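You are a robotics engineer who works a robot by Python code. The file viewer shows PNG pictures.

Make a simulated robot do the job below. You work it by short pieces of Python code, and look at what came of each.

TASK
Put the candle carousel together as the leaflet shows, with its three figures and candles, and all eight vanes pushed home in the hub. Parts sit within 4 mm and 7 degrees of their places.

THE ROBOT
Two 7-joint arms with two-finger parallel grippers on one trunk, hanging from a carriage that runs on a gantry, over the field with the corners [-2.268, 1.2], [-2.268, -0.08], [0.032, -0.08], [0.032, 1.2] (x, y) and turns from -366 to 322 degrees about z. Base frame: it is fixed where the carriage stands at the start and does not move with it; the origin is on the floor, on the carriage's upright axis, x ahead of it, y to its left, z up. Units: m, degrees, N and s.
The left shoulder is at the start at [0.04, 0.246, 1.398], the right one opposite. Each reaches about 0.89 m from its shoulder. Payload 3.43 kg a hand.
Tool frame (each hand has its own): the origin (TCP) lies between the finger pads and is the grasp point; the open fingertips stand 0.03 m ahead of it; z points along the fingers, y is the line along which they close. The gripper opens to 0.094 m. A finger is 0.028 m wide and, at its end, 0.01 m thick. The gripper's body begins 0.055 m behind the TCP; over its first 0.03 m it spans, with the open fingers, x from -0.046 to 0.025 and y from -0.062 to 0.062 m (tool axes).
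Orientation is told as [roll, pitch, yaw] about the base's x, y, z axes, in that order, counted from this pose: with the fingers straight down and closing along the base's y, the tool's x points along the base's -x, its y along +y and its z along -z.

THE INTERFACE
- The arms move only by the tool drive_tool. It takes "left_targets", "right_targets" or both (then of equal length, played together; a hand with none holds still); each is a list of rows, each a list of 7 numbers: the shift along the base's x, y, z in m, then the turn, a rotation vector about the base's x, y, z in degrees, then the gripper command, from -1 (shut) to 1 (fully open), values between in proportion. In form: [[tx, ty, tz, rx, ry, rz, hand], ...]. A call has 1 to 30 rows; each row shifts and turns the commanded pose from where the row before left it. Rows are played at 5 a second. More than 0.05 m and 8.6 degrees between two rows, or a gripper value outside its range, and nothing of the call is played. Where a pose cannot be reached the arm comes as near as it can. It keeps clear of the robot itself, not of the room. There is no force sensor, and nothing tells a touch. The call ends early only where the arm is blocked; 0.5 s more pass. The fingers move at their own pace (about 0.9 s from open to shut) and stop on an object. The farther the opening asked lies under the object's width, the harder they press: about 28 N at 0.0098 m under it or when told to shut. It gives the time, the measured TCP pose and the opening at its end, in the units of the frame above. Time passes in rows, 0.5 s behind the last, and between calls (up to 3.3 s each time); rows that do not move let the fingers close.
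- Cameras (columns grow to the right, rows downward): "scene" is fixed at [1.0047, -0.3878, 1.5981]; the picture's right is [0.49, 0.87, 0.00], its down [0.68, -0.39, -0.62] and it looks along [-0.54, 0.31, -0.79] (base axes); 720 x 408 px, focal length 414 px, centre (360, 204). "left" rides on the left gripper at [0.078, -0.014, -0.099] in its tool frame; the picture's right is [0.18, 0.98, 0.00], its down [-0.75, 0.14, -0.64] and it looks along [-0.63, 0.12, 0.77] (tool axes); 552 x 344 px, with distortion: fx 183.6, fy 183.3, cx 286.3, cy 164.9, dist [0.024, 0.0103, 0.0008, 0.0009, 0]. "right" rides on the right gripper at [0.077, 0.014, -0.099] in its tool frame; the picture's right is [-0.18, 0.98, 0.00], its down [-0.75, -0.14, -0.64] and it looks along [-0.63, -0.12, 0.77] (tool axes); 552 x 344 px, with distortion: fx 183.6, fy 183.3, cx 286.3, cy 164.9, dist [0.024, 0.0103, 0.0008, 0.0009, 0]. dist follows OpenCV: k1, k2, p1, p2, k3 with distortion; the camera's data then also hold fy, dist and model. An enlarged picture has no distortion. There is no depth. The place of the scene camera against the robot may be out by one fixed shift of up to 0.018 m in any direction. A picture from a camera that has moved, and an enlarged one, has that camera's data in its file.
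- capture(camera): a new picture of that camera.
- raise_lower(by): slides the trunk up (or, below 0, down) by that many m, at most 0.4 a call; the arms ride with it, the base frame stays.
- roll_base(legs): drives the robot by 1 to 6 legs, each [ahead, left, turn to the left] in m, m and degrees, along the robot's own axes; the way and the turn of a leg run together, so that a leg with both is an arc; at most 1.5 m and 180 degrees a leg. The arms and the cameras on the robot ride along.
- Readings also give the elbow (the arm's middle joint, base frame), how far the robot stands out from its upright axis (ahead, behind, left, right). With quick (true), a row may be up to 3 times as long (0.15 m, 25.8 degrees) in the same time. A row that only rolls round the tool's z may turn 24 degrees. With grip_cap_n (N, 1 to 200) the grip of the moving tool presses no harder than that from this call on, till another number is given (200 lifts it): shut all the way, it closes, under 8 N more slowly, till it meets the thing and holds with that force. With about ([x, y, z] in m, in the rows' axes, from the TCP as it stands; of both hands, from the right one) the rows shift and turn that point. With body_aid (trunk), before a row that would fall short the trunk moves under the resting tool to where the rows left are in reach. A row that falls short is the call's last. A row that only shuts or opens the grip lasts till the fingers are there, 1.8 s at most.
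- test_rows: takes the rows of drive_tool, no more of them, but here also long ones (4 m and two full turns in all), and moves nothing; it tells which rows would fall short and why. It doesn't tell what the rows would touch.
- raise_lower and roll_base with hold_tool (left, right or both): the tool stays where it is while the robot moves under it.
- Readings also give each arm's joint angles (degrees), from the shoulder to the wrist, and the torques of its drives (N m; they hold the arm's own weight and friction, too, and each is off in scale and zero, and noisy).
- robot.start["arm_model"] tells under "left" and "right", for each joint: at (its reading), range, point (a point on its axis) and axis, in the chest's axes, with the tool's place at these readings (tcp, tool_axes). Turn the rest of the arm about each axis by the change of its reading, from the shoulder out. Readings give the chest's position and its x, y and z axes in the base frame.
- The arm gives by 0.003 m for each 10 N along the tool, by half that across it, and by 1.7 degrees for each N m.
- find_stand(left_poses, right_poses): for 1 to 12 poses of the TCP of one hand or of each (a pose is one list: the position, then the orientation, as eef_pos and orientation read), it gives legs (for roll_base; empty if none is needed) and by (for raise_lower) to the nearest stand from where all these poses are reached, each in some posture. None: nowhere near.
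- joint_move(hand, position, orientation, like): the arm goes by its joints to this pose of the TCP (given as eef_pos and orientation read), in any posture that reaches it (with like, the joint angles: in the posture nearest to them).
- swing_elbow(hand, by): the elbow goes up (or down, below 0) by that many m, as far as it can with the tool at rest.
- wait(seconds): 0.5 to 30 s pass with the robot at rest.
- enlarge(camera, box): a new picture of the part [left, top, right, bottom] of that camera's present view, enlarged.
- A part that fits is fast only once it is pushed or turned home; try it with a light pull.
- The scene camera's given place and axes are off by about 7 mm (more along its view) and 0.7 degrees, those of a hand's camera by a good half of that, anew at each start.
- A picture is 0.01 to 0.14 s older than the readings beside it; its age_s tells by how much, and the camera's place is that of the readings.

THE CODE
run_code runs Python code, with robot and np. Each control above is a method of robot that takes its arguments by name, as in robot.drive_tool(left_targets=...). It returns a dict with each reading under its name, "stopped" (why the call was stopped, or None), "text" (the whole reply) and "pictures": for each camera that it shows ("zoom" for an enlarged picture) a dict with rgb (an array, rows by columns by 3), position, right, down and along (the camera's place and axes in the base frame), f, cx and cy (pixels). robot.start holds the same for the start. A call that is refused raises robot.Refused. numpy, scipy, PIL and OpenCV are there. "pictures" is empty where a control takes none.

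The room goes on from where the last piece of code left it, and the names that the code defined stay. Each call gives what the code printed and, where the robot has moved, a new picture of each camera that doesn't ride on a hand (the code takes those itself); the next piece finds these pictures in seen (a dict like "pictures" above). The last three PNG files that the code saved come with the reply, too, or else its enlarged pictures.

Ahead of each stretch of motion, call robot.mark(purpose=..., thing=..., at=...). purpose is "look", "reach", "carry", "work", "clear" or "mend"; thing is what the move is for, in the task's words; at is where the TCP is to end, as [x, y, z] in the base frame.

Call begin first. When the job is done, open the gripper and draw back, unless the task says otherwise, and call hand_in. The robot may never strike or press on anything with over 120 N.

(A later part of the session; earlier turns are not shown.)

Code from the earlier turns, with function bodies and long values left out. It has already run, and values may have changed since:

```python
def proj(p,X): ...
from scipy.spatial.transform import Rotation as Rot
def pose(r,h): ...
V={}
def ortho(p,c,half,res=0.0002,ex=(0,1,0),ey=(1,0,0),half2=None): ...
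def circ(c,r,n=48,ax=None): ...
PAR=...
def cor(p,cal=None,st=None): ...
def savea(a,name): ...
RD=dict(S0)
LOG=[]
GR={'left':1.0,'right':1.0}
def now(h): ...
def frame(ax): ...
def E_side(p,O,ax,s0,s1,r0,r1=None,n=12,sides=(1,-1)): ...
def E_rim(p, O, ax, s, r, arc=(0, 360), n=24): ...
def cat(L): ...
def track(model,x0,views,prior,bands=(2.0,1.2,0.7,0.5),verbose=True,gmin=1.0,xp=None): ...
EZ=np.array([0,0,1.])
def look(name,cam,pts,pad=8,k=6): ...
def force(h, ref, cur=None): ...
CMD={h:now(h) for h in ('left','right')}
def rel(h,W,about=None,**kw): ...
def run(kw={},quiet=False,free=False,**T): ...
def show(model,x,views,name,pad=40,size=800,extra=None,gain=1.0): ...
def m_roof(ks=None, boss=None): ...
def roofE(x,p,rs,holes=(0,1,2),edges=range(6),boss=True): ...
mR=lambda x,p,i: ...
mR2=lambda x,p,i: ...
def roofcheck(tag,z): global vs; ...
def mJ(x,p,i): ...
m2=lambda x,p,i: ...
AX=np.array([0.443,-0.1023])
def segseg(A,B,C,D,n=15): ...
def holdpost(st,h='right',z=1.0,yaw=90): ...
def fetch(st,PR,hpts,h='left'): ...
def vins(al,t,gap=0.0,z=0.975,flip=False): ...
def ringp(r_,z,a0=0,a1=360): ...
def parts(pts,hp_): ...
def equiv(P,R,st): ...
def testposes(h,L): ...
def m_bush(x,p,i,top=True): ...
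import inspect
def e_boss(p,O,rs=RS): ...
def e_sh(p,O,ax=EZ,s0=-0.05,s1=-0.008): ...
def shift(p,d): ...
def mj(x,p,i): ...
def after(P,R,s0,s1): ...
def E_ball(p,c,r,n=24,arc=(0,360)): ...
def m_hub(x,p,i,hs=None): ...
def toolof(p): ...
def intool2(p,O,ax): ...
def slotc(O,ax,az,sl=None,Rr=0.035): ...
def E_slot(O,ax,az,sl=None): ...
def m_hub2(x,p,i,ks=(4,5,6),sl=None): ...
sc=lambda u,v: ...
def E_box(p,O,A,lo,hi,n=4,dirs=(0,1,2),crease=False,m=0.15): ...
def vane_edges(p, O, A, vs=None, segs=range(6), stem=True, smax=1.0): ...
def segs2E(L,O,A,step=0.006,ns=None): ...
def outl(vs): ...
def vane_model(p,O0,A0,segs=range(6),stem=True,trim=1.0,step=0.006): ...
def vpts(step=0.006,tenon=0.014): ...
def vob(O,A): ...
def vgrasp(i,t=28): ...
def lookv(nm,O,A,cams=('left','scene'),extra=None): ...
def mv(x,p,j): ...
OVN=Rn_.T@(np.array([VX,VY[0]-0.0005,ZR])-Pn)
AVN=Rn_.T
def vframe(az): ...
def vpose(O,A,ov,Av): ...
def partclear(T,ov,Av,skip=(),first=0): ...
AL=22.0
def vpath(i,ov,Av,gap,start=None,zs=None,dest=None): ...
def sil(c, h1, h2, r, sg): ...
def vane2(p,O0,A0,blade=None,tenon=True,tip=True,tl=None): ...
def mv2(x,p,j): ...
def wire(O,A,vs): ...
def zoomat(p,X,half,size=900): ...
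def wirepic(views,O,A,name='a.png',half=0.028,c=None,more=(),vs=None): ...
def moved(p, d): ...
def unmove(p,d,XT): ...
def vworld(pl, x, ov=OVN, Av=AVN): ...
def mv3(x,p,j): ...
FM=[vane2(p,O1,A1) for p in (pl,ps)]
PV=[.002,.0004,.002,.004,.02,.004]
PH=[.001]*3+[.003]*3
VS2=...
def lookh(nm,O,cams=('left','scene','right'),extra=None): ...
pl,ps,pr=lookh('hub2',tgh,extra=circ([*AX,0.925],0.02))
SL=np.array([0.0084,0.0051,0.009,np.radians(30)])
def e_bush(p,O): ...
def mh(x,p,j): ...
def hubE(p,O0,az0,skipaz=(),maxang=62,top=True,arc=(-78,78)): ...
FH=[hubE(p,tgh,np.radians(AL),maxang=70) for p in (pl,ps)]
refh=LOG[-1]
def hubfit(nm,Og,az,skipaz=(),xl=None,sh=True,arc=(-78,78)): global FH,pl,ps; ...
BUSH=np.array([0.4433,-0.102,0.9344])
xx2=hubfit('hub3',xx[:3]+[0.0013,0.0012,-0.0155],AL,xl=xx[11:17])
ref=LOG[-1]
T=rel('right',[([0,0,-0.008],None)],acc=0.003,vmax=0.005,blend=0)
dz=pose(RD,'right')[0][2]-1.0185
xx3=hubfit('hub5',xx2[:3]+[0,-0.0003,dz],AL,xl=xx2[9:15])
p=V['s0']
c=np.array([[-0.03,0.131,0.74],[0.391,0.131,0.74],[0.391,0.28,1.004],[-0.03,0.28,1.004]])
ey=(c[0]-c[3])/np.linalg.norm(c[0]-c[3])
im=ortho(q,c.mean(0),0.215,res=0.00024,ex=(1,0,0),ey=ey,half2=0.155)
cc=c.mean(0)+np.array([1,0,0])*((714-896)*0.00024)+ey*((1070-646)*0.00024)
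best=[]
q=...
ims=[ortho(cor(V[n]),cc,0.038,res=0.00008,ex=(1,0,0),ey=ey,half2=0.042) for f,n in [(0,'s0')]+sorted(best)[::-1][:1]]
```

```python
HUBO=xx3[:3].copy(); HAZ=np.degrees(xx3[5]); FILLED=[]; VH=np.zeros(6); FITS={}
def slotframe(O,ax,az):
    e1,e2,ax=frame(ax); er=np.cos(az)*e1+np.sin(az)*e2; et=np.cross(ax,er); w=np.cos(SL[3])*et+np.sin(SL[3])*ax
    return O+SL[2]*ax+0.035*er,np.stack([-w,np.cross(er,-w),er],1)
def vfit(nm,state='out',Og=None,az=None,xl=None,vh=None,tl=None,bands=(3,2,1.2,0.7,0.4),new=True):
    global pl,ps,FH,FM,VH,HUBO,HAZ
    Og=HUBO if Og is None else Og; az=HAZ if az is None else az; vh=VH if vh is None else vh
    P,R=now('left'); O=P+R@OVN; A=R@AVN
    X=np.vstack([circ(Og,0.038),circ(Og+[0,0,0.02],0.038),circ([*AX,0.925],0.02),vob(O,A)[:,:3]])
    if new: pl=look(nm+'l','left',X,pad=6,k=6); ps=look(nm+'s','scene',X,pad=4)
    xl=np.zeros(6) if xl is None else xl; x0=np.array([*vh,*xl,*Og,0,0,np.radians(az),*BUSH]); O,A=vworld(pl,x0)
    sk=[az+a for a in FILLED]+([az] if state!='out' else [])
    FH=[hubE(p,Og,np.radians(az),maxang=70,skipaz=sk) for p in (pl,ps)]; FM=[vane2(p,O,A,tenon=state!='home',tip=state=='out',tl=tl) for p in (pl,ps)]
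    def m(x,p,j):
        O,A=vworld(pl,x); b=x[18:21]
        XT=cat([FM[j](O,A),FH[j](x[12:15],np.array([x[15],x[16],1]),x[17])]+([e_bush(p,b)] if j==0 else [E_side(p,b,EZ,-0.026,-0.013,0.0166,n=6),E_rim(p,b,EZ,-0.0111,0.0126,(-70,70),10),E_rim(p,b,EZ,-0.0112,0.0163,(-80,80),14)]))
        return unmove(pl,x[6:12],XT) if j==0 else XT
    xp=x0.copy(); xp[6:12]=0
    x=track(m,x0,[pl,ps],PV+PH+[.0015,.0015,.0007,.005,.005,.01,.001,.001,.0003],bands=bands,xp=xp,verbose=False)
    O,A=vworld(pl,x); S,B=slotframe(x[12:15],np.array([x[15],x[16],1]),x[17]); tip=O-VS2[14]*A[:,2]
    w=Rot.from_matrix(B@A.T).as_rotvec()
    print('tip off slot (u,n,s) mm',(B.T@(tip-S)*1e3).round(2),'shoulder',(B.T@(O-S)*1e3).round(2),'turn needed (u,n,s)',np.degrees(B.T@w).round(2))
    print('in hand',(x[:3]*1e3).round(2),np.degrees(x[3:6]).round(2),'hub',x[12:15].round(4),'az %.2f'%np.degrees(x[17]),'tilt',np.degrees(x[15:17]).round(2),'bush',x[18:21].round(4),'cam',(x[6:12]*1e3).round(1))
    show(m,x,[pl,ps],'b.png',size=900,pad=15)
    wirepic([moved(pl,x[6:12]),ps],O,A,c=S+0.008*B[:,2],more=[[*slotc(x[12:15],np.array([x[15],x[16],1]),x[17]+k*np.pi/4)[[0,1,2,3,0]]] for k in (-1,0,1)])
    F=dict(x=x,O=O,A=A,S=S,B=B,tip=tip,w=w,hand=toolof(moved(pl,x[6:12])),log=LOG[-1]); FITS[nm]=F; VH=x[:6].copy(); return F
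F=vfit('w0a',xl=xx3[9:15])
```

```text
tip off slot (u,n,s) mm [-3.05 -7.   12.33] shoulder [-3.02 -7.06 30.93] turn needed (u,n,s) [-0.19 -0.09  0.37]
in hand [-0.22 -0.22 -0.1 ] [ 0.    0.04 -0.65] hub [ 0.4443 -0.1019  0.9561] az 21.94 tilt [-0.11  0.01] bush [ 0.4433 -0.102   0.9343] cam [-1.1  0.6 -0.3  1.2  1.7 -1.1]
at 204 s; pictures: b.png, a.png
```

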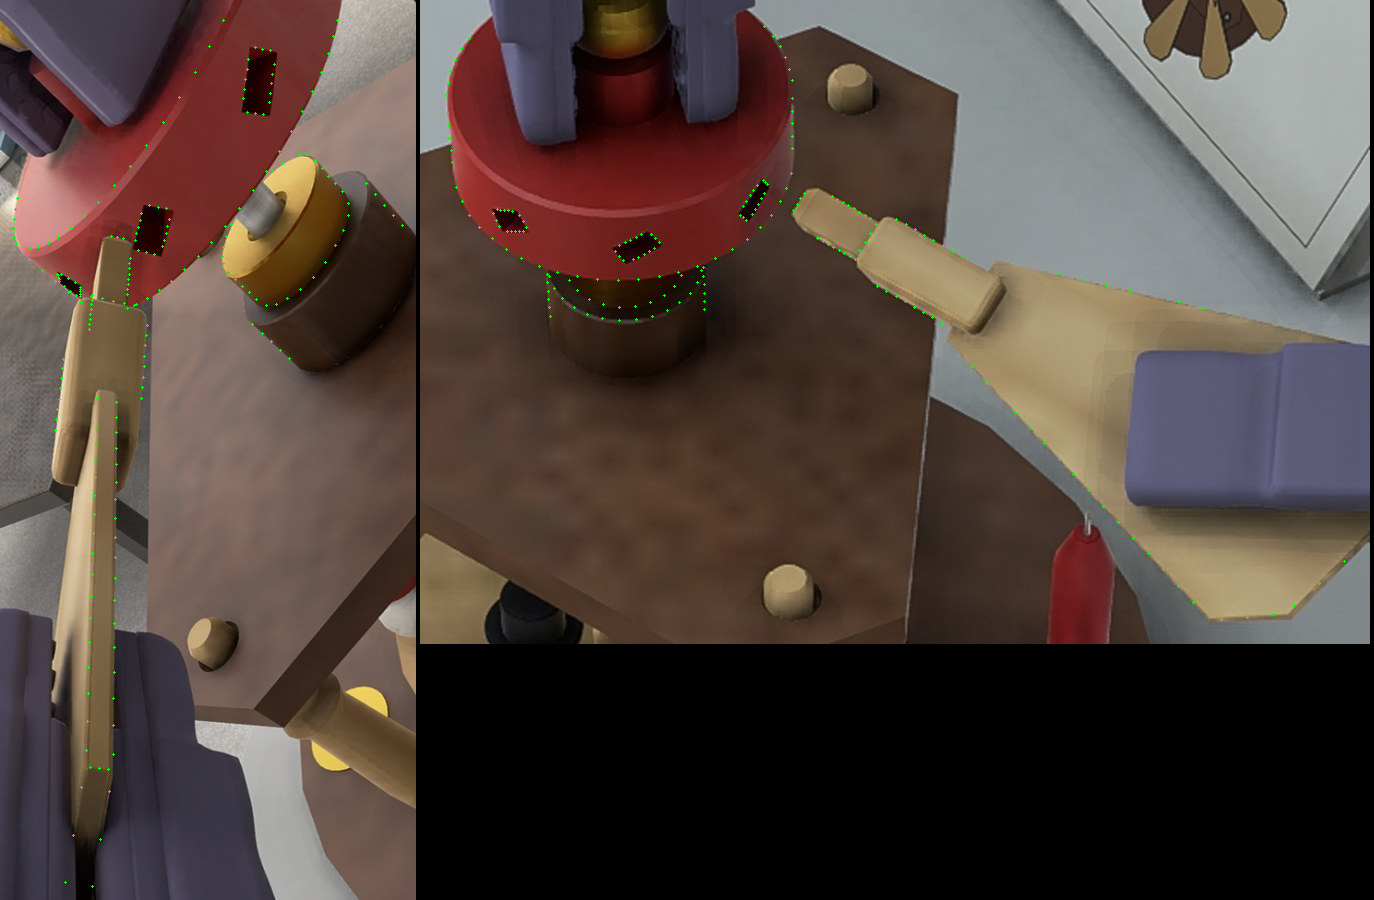

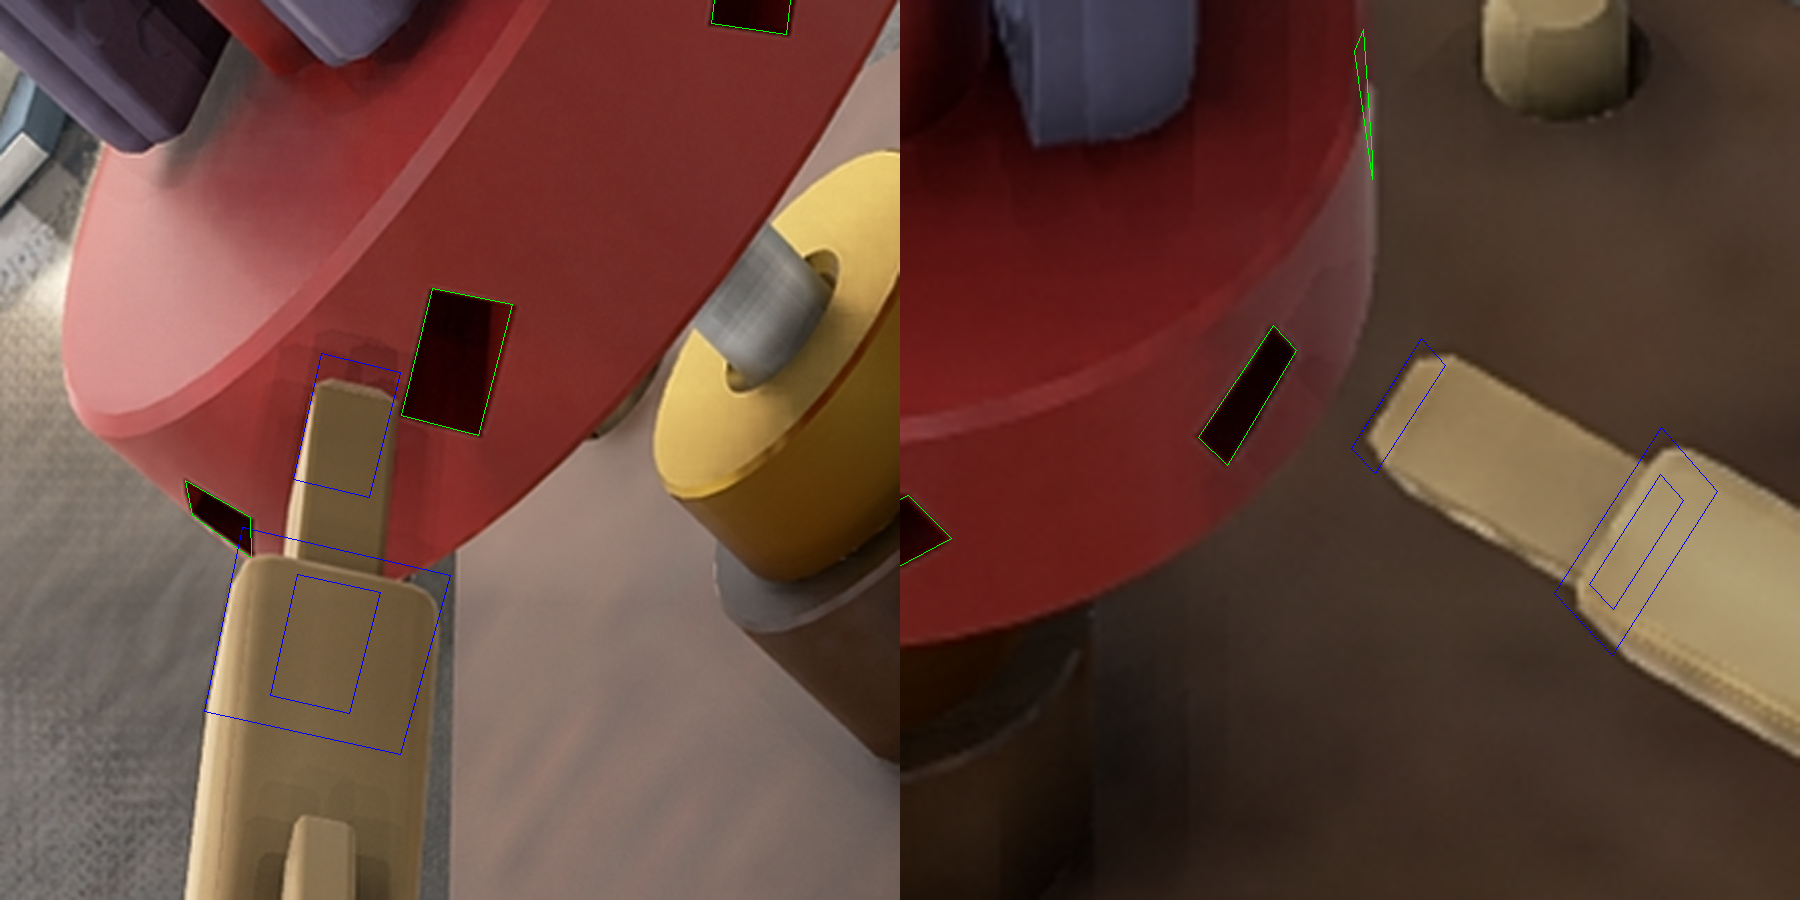

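```python
B=F['B']; d=F['S']+0.003*B[:,2]-F['tip']; lat=d-(d@B[:,2])*B[:,2]
TL=rel('left',[(lat-0.002*B[:,2],None),(d,None)],acc=0.003,vmax=0.006,blend=0.002); TR=rel('right',[([-0.0004,0,0.003],None)],acc=0.002)
robot.mark(purpose='carry',thing='vane 1',at=[float(a) for a in TL[-1][0]-0.0216*B[:,2]]); run(left=TL,right=TR); print('right force',force('right',refh).round(1))
HUBO=F['x'][12:15].copy(); F=vfit('w0b')
```

```text
left [0.584, -0.0397, 0.9702] [-74.6, 26.2, -36.4] op 0.0066 q [51.1, 59.5, -64.1, 74.4, -63.9, 60.0, 129.4] elb [0.5304, 0.3204, 1.1601] tq [14.03, 8.94, 10.92, 2.74, 0.48, 0.88, 0.23]
right [0.4452, -0.1035, 1.0071] [0.0, 0.1, -18.1] op 0.0213 q [105.4, -16.3, -108.9, 76.6, -70.7, 19.7, 160.8] elb [0.2128, -0.2617, 1.3502] tq [18.33, 0.51, 10.21, -1.65, 0.02, -0.04, -0.39]
t 205.8 chest [0.0325, 0.0607, 1.2739] [0.0333, 0.0635, -41.0]
left off target mm [ 1.1 -0.6  0.4] deg [ 0.1  -0.11 -0.04]
right off target mm [ 0.7 -1.5  1.1] deg [ 0.05 -0.01 -0.03]
right force [1.1 0.1 3.6]
tip off slot (u,n,s) mm [ 0.2  -0.04  3.51] shoulder [ 0.2  -0.17 22.11] turn needed (u,n,s) [-0.39 -0.01  0.64]
in hand [-0.19 -0.22 -0.09] [ 0.08  0.02 -0.86] hub [ 0.4435 -0.1019  0.9564] az 21.89 tilt [ 0.07 -0.08] bush [ 0.4433 -0.1019  0.9345] cam [-1.3 -1.1 -1.   1.3  0.8 -1.5]
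at 206 s; pictures: scene, b.png, a.png
```

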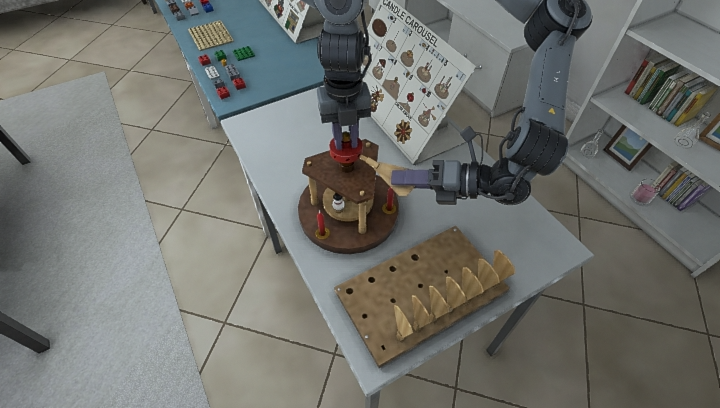

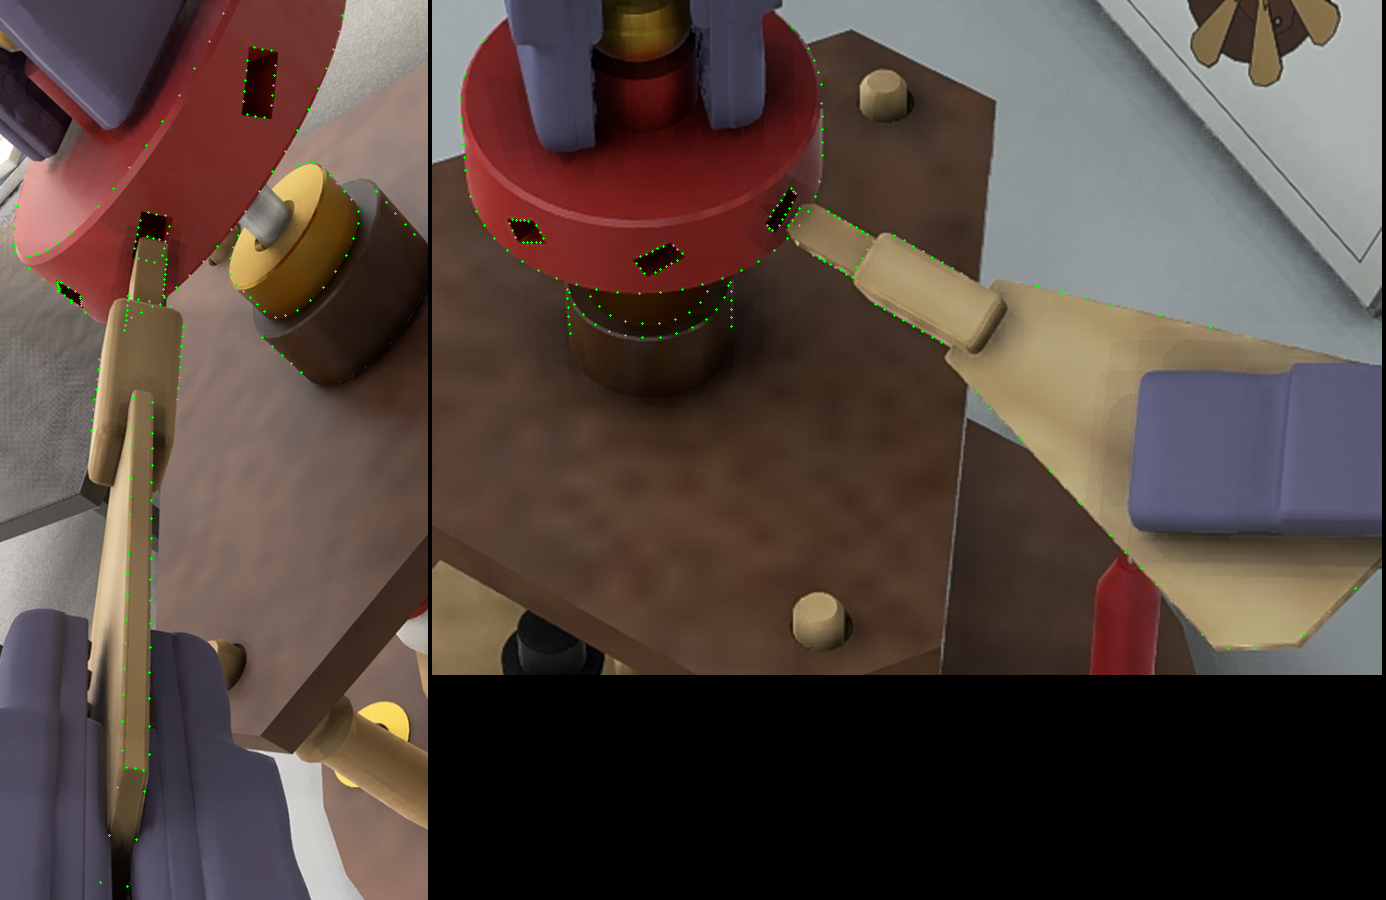

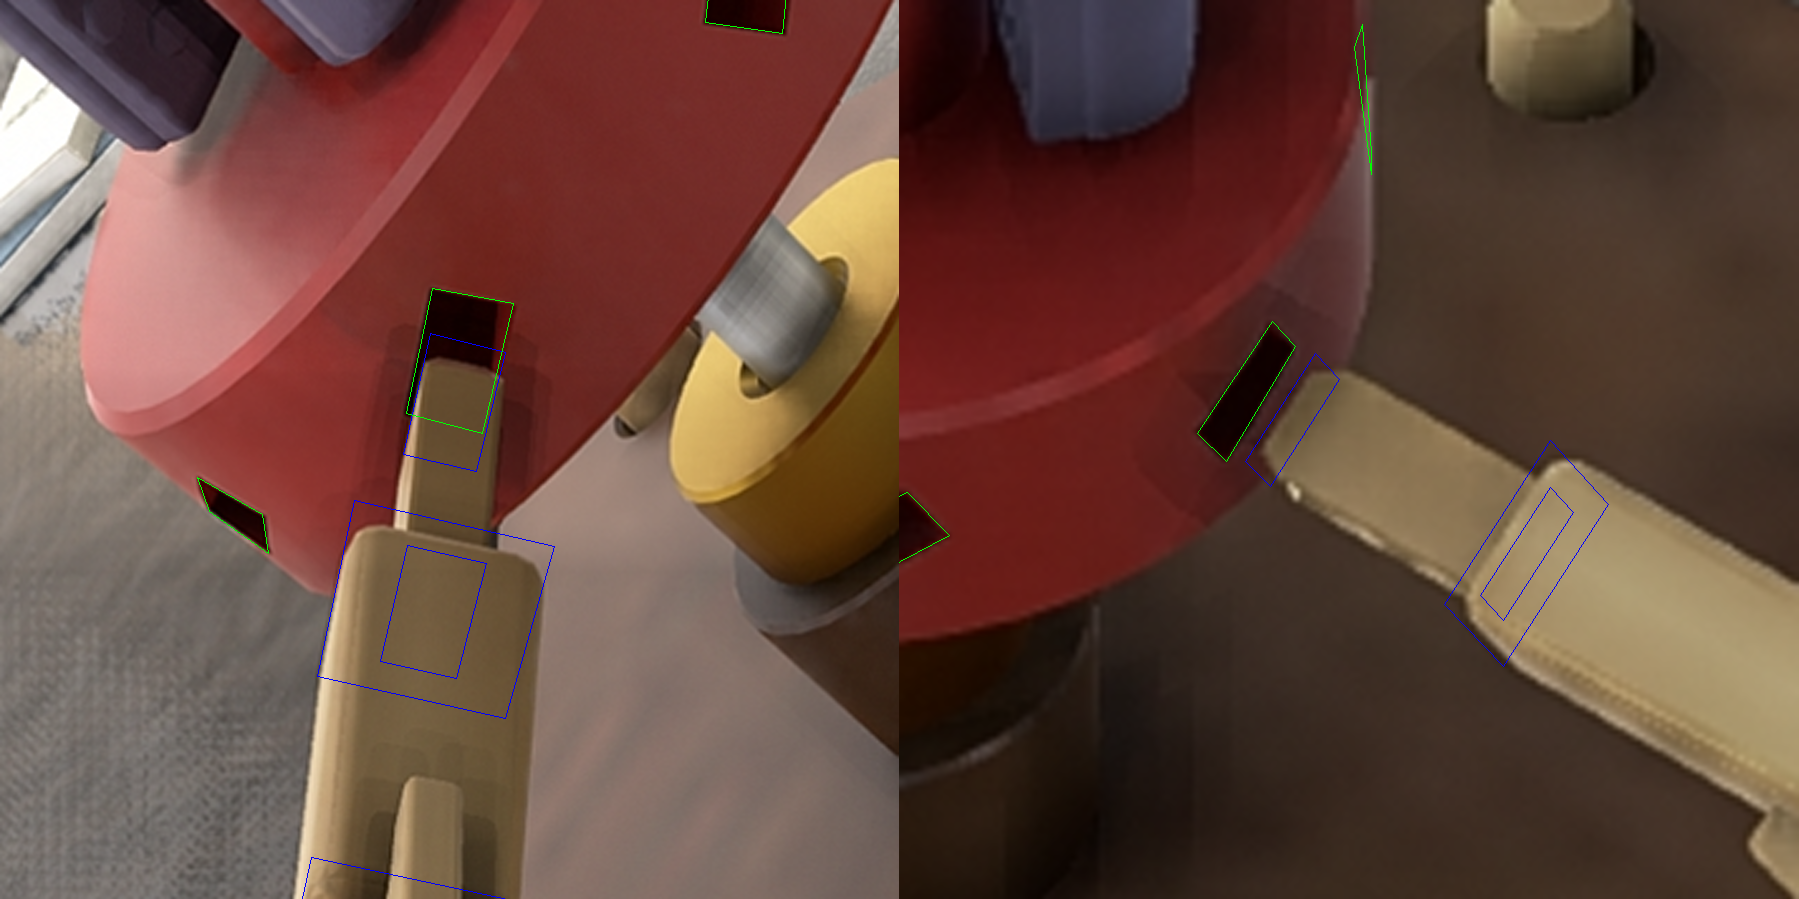

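```python
def vpush(F,depth,back=0.0,lat=True,vmax=0.006,first=0.0015):
    B=F['B']; er=B[:,2]; d=F['S']-F['tip']; la=(d-(d@er)*er) if lat is True else (np.zeros(3) if lat is False else np.array(lat))
    TL=rel('left',[(la-first*er,None),(la-depth*er,None)],acc=0.003,vmax=vmax,vend=0.002,blend=0); kw=dict(left=TL)
    if back:
        P,R=CMD['right']; s=np.array([(TL[0][0]-t[0])@er for t in TL]); k=np.clip((s-(depth-back*3))/(back*3),0,1); kw['right']=[(P+er*back*a,R,GR['right']) for a in k]
    run(**kw)
def forces(F,ref=None):
    ref=ref or F['log']; print('force on left (u,n,s)',(F['B'].T@force('left',ref)).round(1),'on right',(F['B'].T@force('right',ref)).round(1))
F0=F; vpush(F,0.017); forces(F0)
F=vfit('w0c',state='in',tl=0.0045)
```

```text
left [0.5676, -0.0451, 0.9708] [-74.6, 26.2, -36.4] op 0.0066 q [46.7, 60.4, -59.6, 79.2, -61.2, 57.2, 133.1] elb [0.5209, 0.3317, 1.1536] tq [14.24, 10.02, 10.22, 2.34, 0.41, 1.04, 0.09]
t 207.3 chest [0.0325, 0.0607, 1.2739] [0.0333, 0.0635, -41.0]
left off target mm [0.6 0.2 0.9] deg [ 0.1  -0.11 -0.04]
force on left (u,n,s) [ 1.6 -0.7 -1.1] on right [ 0.1  0.5 -0.1]
tip off slot (u,n,s) mm [ -0.17   0.14 -13.22] shoulder [-0.2   0.    5.38] turn needed (u,n,s) [-0.44  0.09  1.  ]
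in hand [-0.18 -0.13  0.04] [ 0.23 -0.06 -1.15] hub [ 0.4434 -0.1016  0.9564] az 21.75 tilt [ 0.03 -0.12] bush [ 0.4434 -0.1019  0.9346] cam [-0.7  0.1 -1.1  3.2  1.3 -5.4]
at 207 s; pictures: scene, b.png, a.png
```

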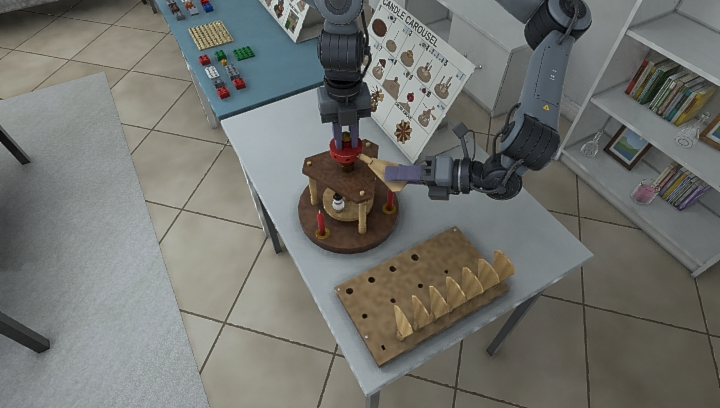

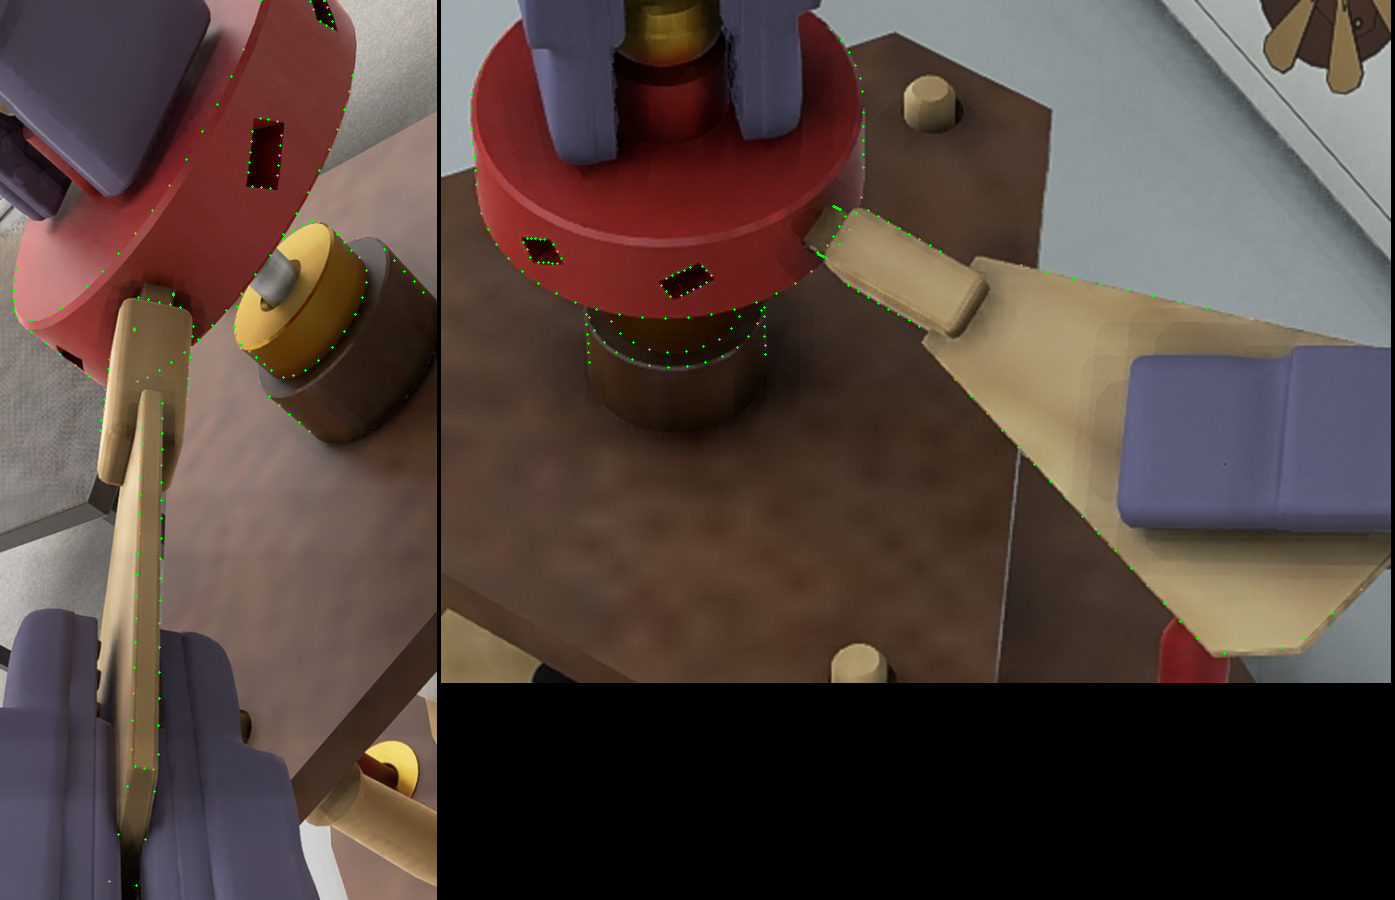

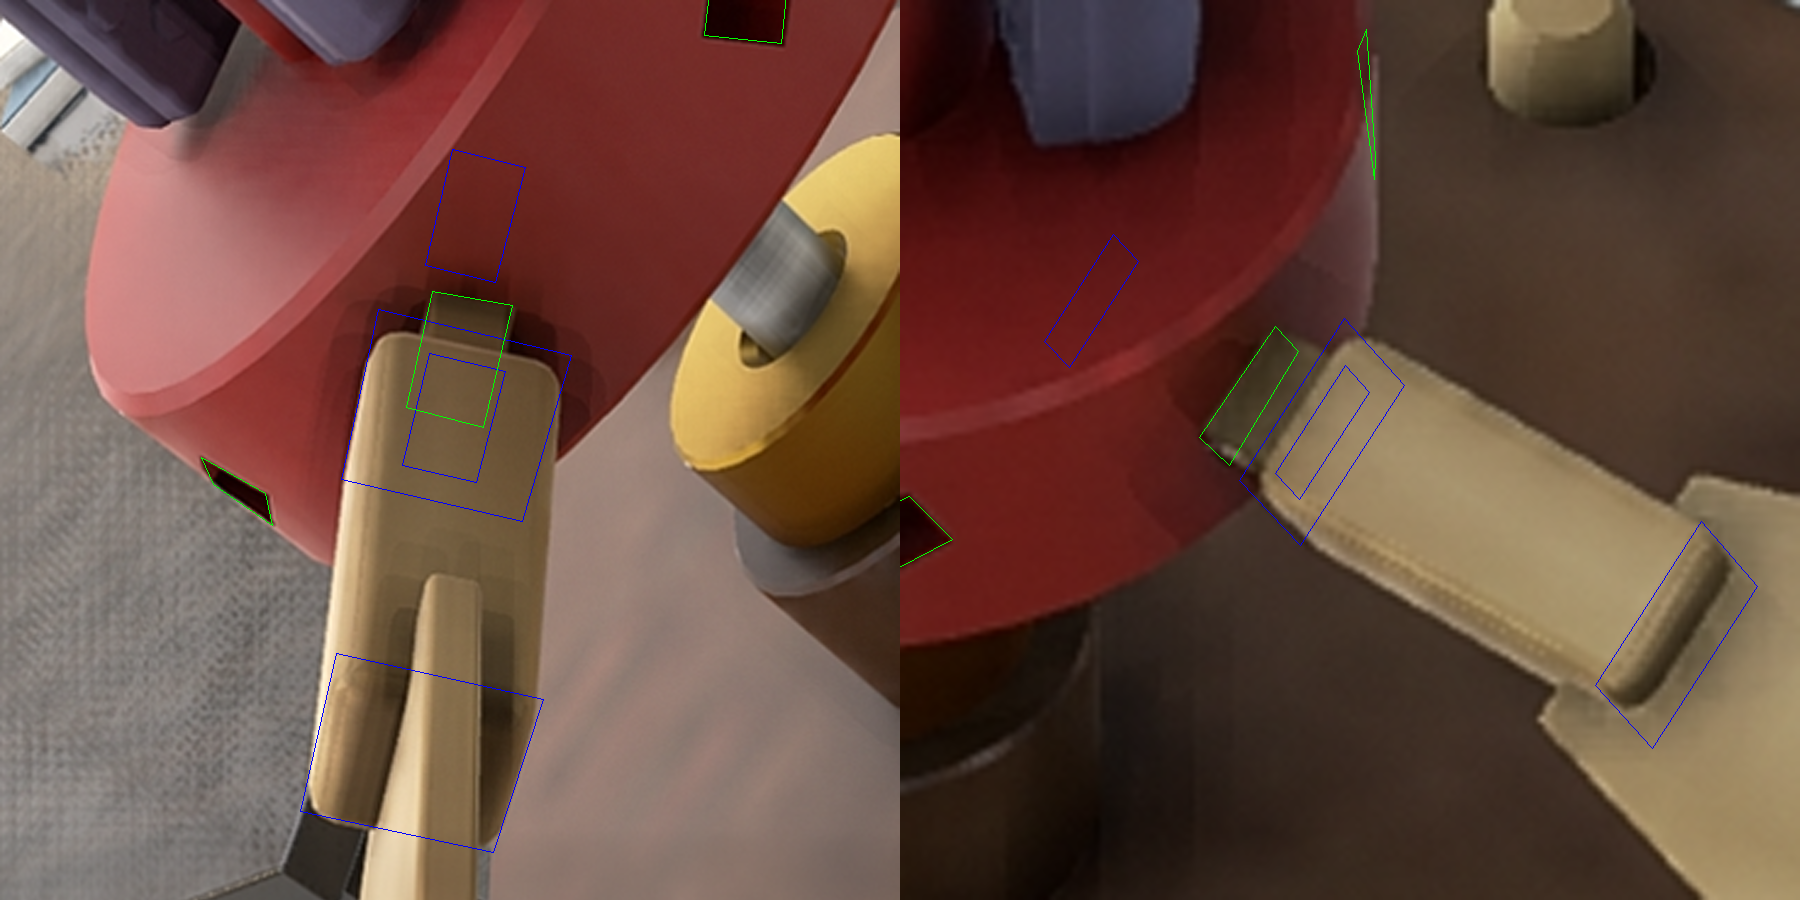

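```python
exec(inspect.getsource(vfit).replace("xp[6:12]=0","xp[:12]=0"))
F1=F; robot.mark(purpose='work',thing='vane 1',at=[float(a) for a in CMD['left'][0]-0.0054*F['B'][:,2]])
vpush(F,0.0054+0.003,back=0.0012,lat=False,vmax=0.004,first=0.0005); forces(F0,F1['log'])
F=vfit('w0d',state='home')
```

```text
left [0.5624, -0.0462, 0.9693] [-74.6, 26.1, -36.3] op 0.0066 q [45.0, 60.7, -58.0, 80.9, -59.9, 56.1, 134.4] elb [0.5195, 0.3354, 1.1509] tq [12.43, 6.44, 10.13, 4.5, 0.25, 1.31, 0.14]
right [0.4451, -0.1037, 1.0071] [-0.4, 0.5, -18.1] op 0.0213 q [105.5, -16.7, -109.1, 76.0, -71.0, 20.3, 160.5] elb [0.2151, -0.2608, 1.3492] tq [19.32, 0.11, 12.02, -2.72, 1.58, -0.88, -0.38]
t 208.5 chest [0.0326, 0.0606, 1.274] [0.0333, 0.0635, -41.0]
left off target mm [ 3.2  2.2 -0.6] deg [ 0.04 -0.19  0.06]
right off target mm [-0.5 -2.1  1.1] deg [-0.21  0.49 -0.03]
force on left (u,n,s) [-1.8  0.5  6.4] on right [ 0.  -0.2 -6.9]
tip off slot (u,n,s) mm [  0.13   0.18 -18.5 ] shoulder [-0.08  0.03  0.1 ] turn needed (u,n,s) [-0.47  0.65  0.55]
in hand [-0.18 -0.38  0.07] [-0.09 -0.16 -0.5 ] hub [ 0.4427 -0.1018  0.9561] az 21.68 tilt [ 0.39 -0.07] bush [ 0.4431 -0.1019  0.9345] cam [-1.5  1.  -0.3  1.1 -0.  -5.3]
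at 209 s; pictures: scene, b.png, a.png
```

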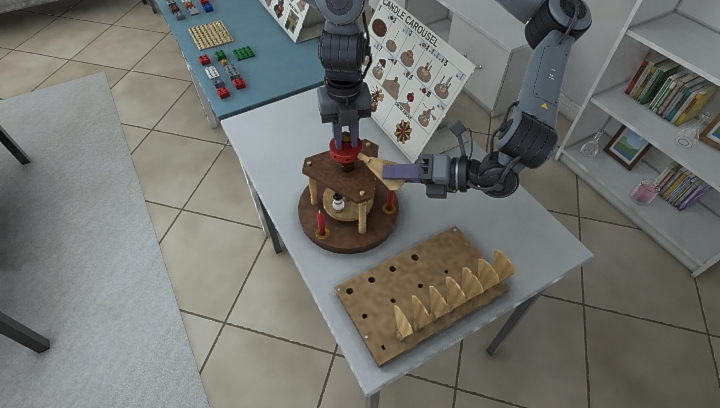

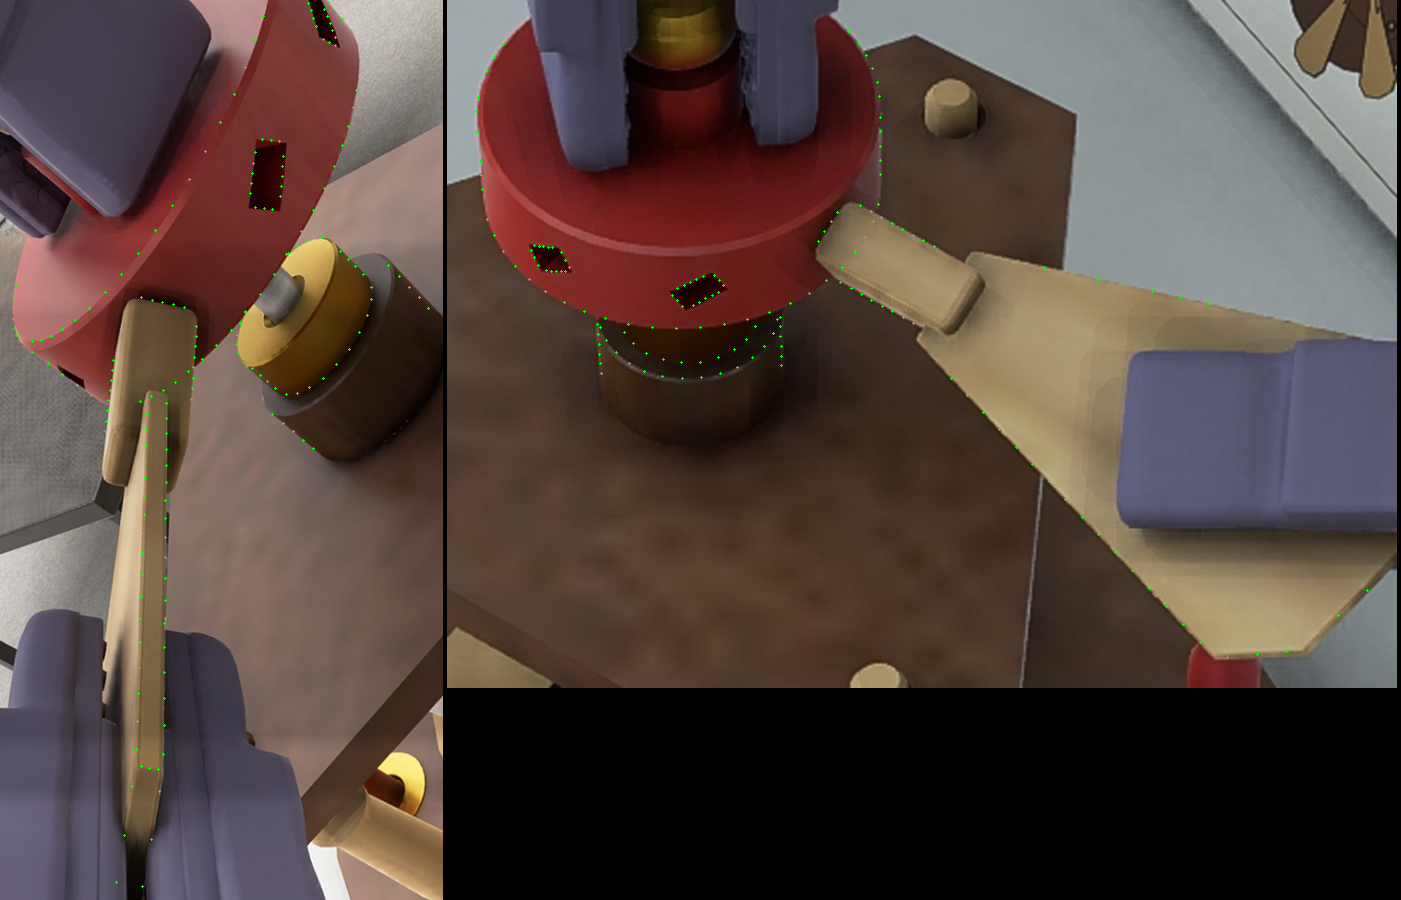

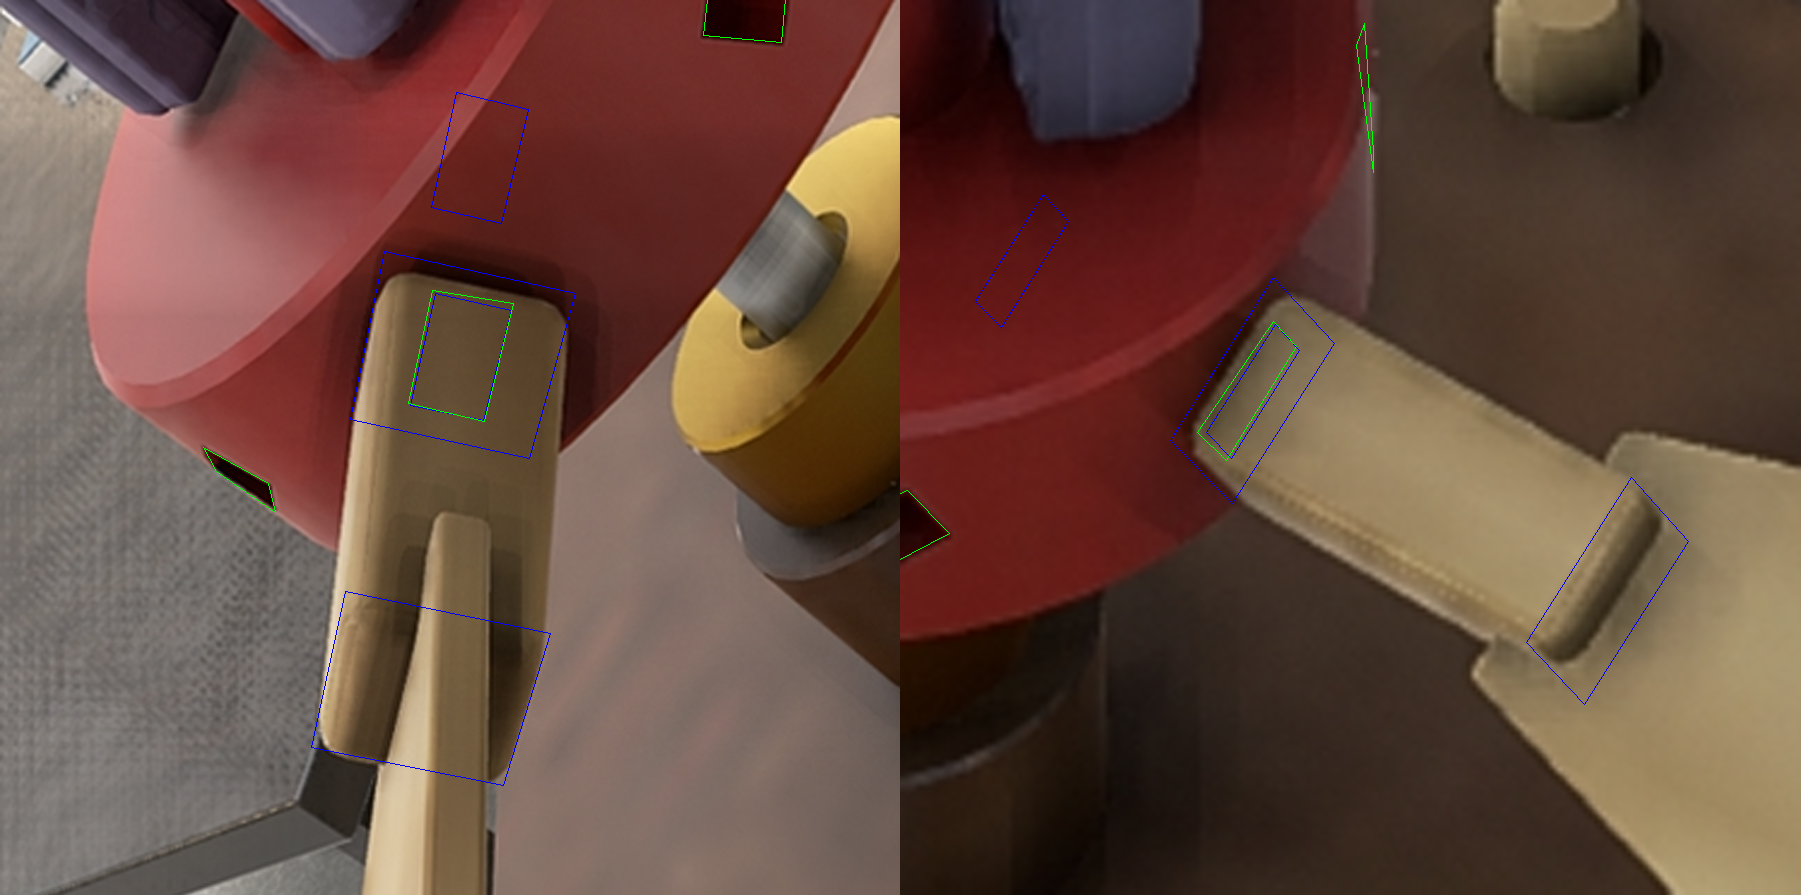

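```python
er=F1['B'][:,2]
TL=rel('left',[(er*(0.003+0.0013),None)],acc=0.002); TR=rel('right',[(-er*(0.0012+0.0005),None)],acc=0.002,n=len(TL)-1)
robot.mark(purpose='work',thing='vane 1',at=[float(a) for a in TL[-1][0]]); run(left=TL,right=TR); forces(F0,F1['log'])
F=vfit('w0e',state='home')
```

```text
left [0.5633, -0.0481, 0.9702] [-74.6, 26.1, -36.4] op 0.0066 q [45.7, 60.5, -58.5, 80.4, -60.6, 56.4, 134.0] elb [0.5175, 0.3361, 1.1526] tq [13.76, 9.54, 10.7, 2.48, 0.5, 0.8, 0.14]
right [0.4453, -0.1036, 1.0071] [-0.1, 0.1, -18.0] op 0.0213 q [106.4, -16.4, -109.7, 77.0, -69.5, 20.7, 161.4] elb [0.2132, -0.2624, 1.3527] tq [18.2, 0.85, 9.73, -2.0, 0.02, -0.13, -0.38]
t 209.6 chest [0.0319, 0.0599, 1.2728] [0.0333, 0.0635, -41.0]
left off target mm [ 0.1 -1.3  0.3] deg [ 0.04 -0.19 -0.04]
right off target mm [ 1.3 -1.4  1.1] deg [-0.04  0.02  0.07]
force on left (u,n,s) [-1.4  0.1  0.3] on right [-1.4 -0.9 -0.3]
tip off slot (u,n,s) mm [ -0.02   0.15 -17.93] shoulder [-0.05  0.11  0.67] turn needed (u,n,s) [-0.13  0.12  0.23]
in hand [-0.11 -0.29 -0.07] [-0.1  -0.07 -0.29] hub [ 0.4434 -0.1016  0.9563] az 21.80 tilt [ 0.04 -0.28] bush [ 0.4432 -0.1019  0.9346] cam [-0.9  0.3 -0.5  4.3 -0.1 -2.8]
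at 210 s; pictures: scene, b.png, a.png
```

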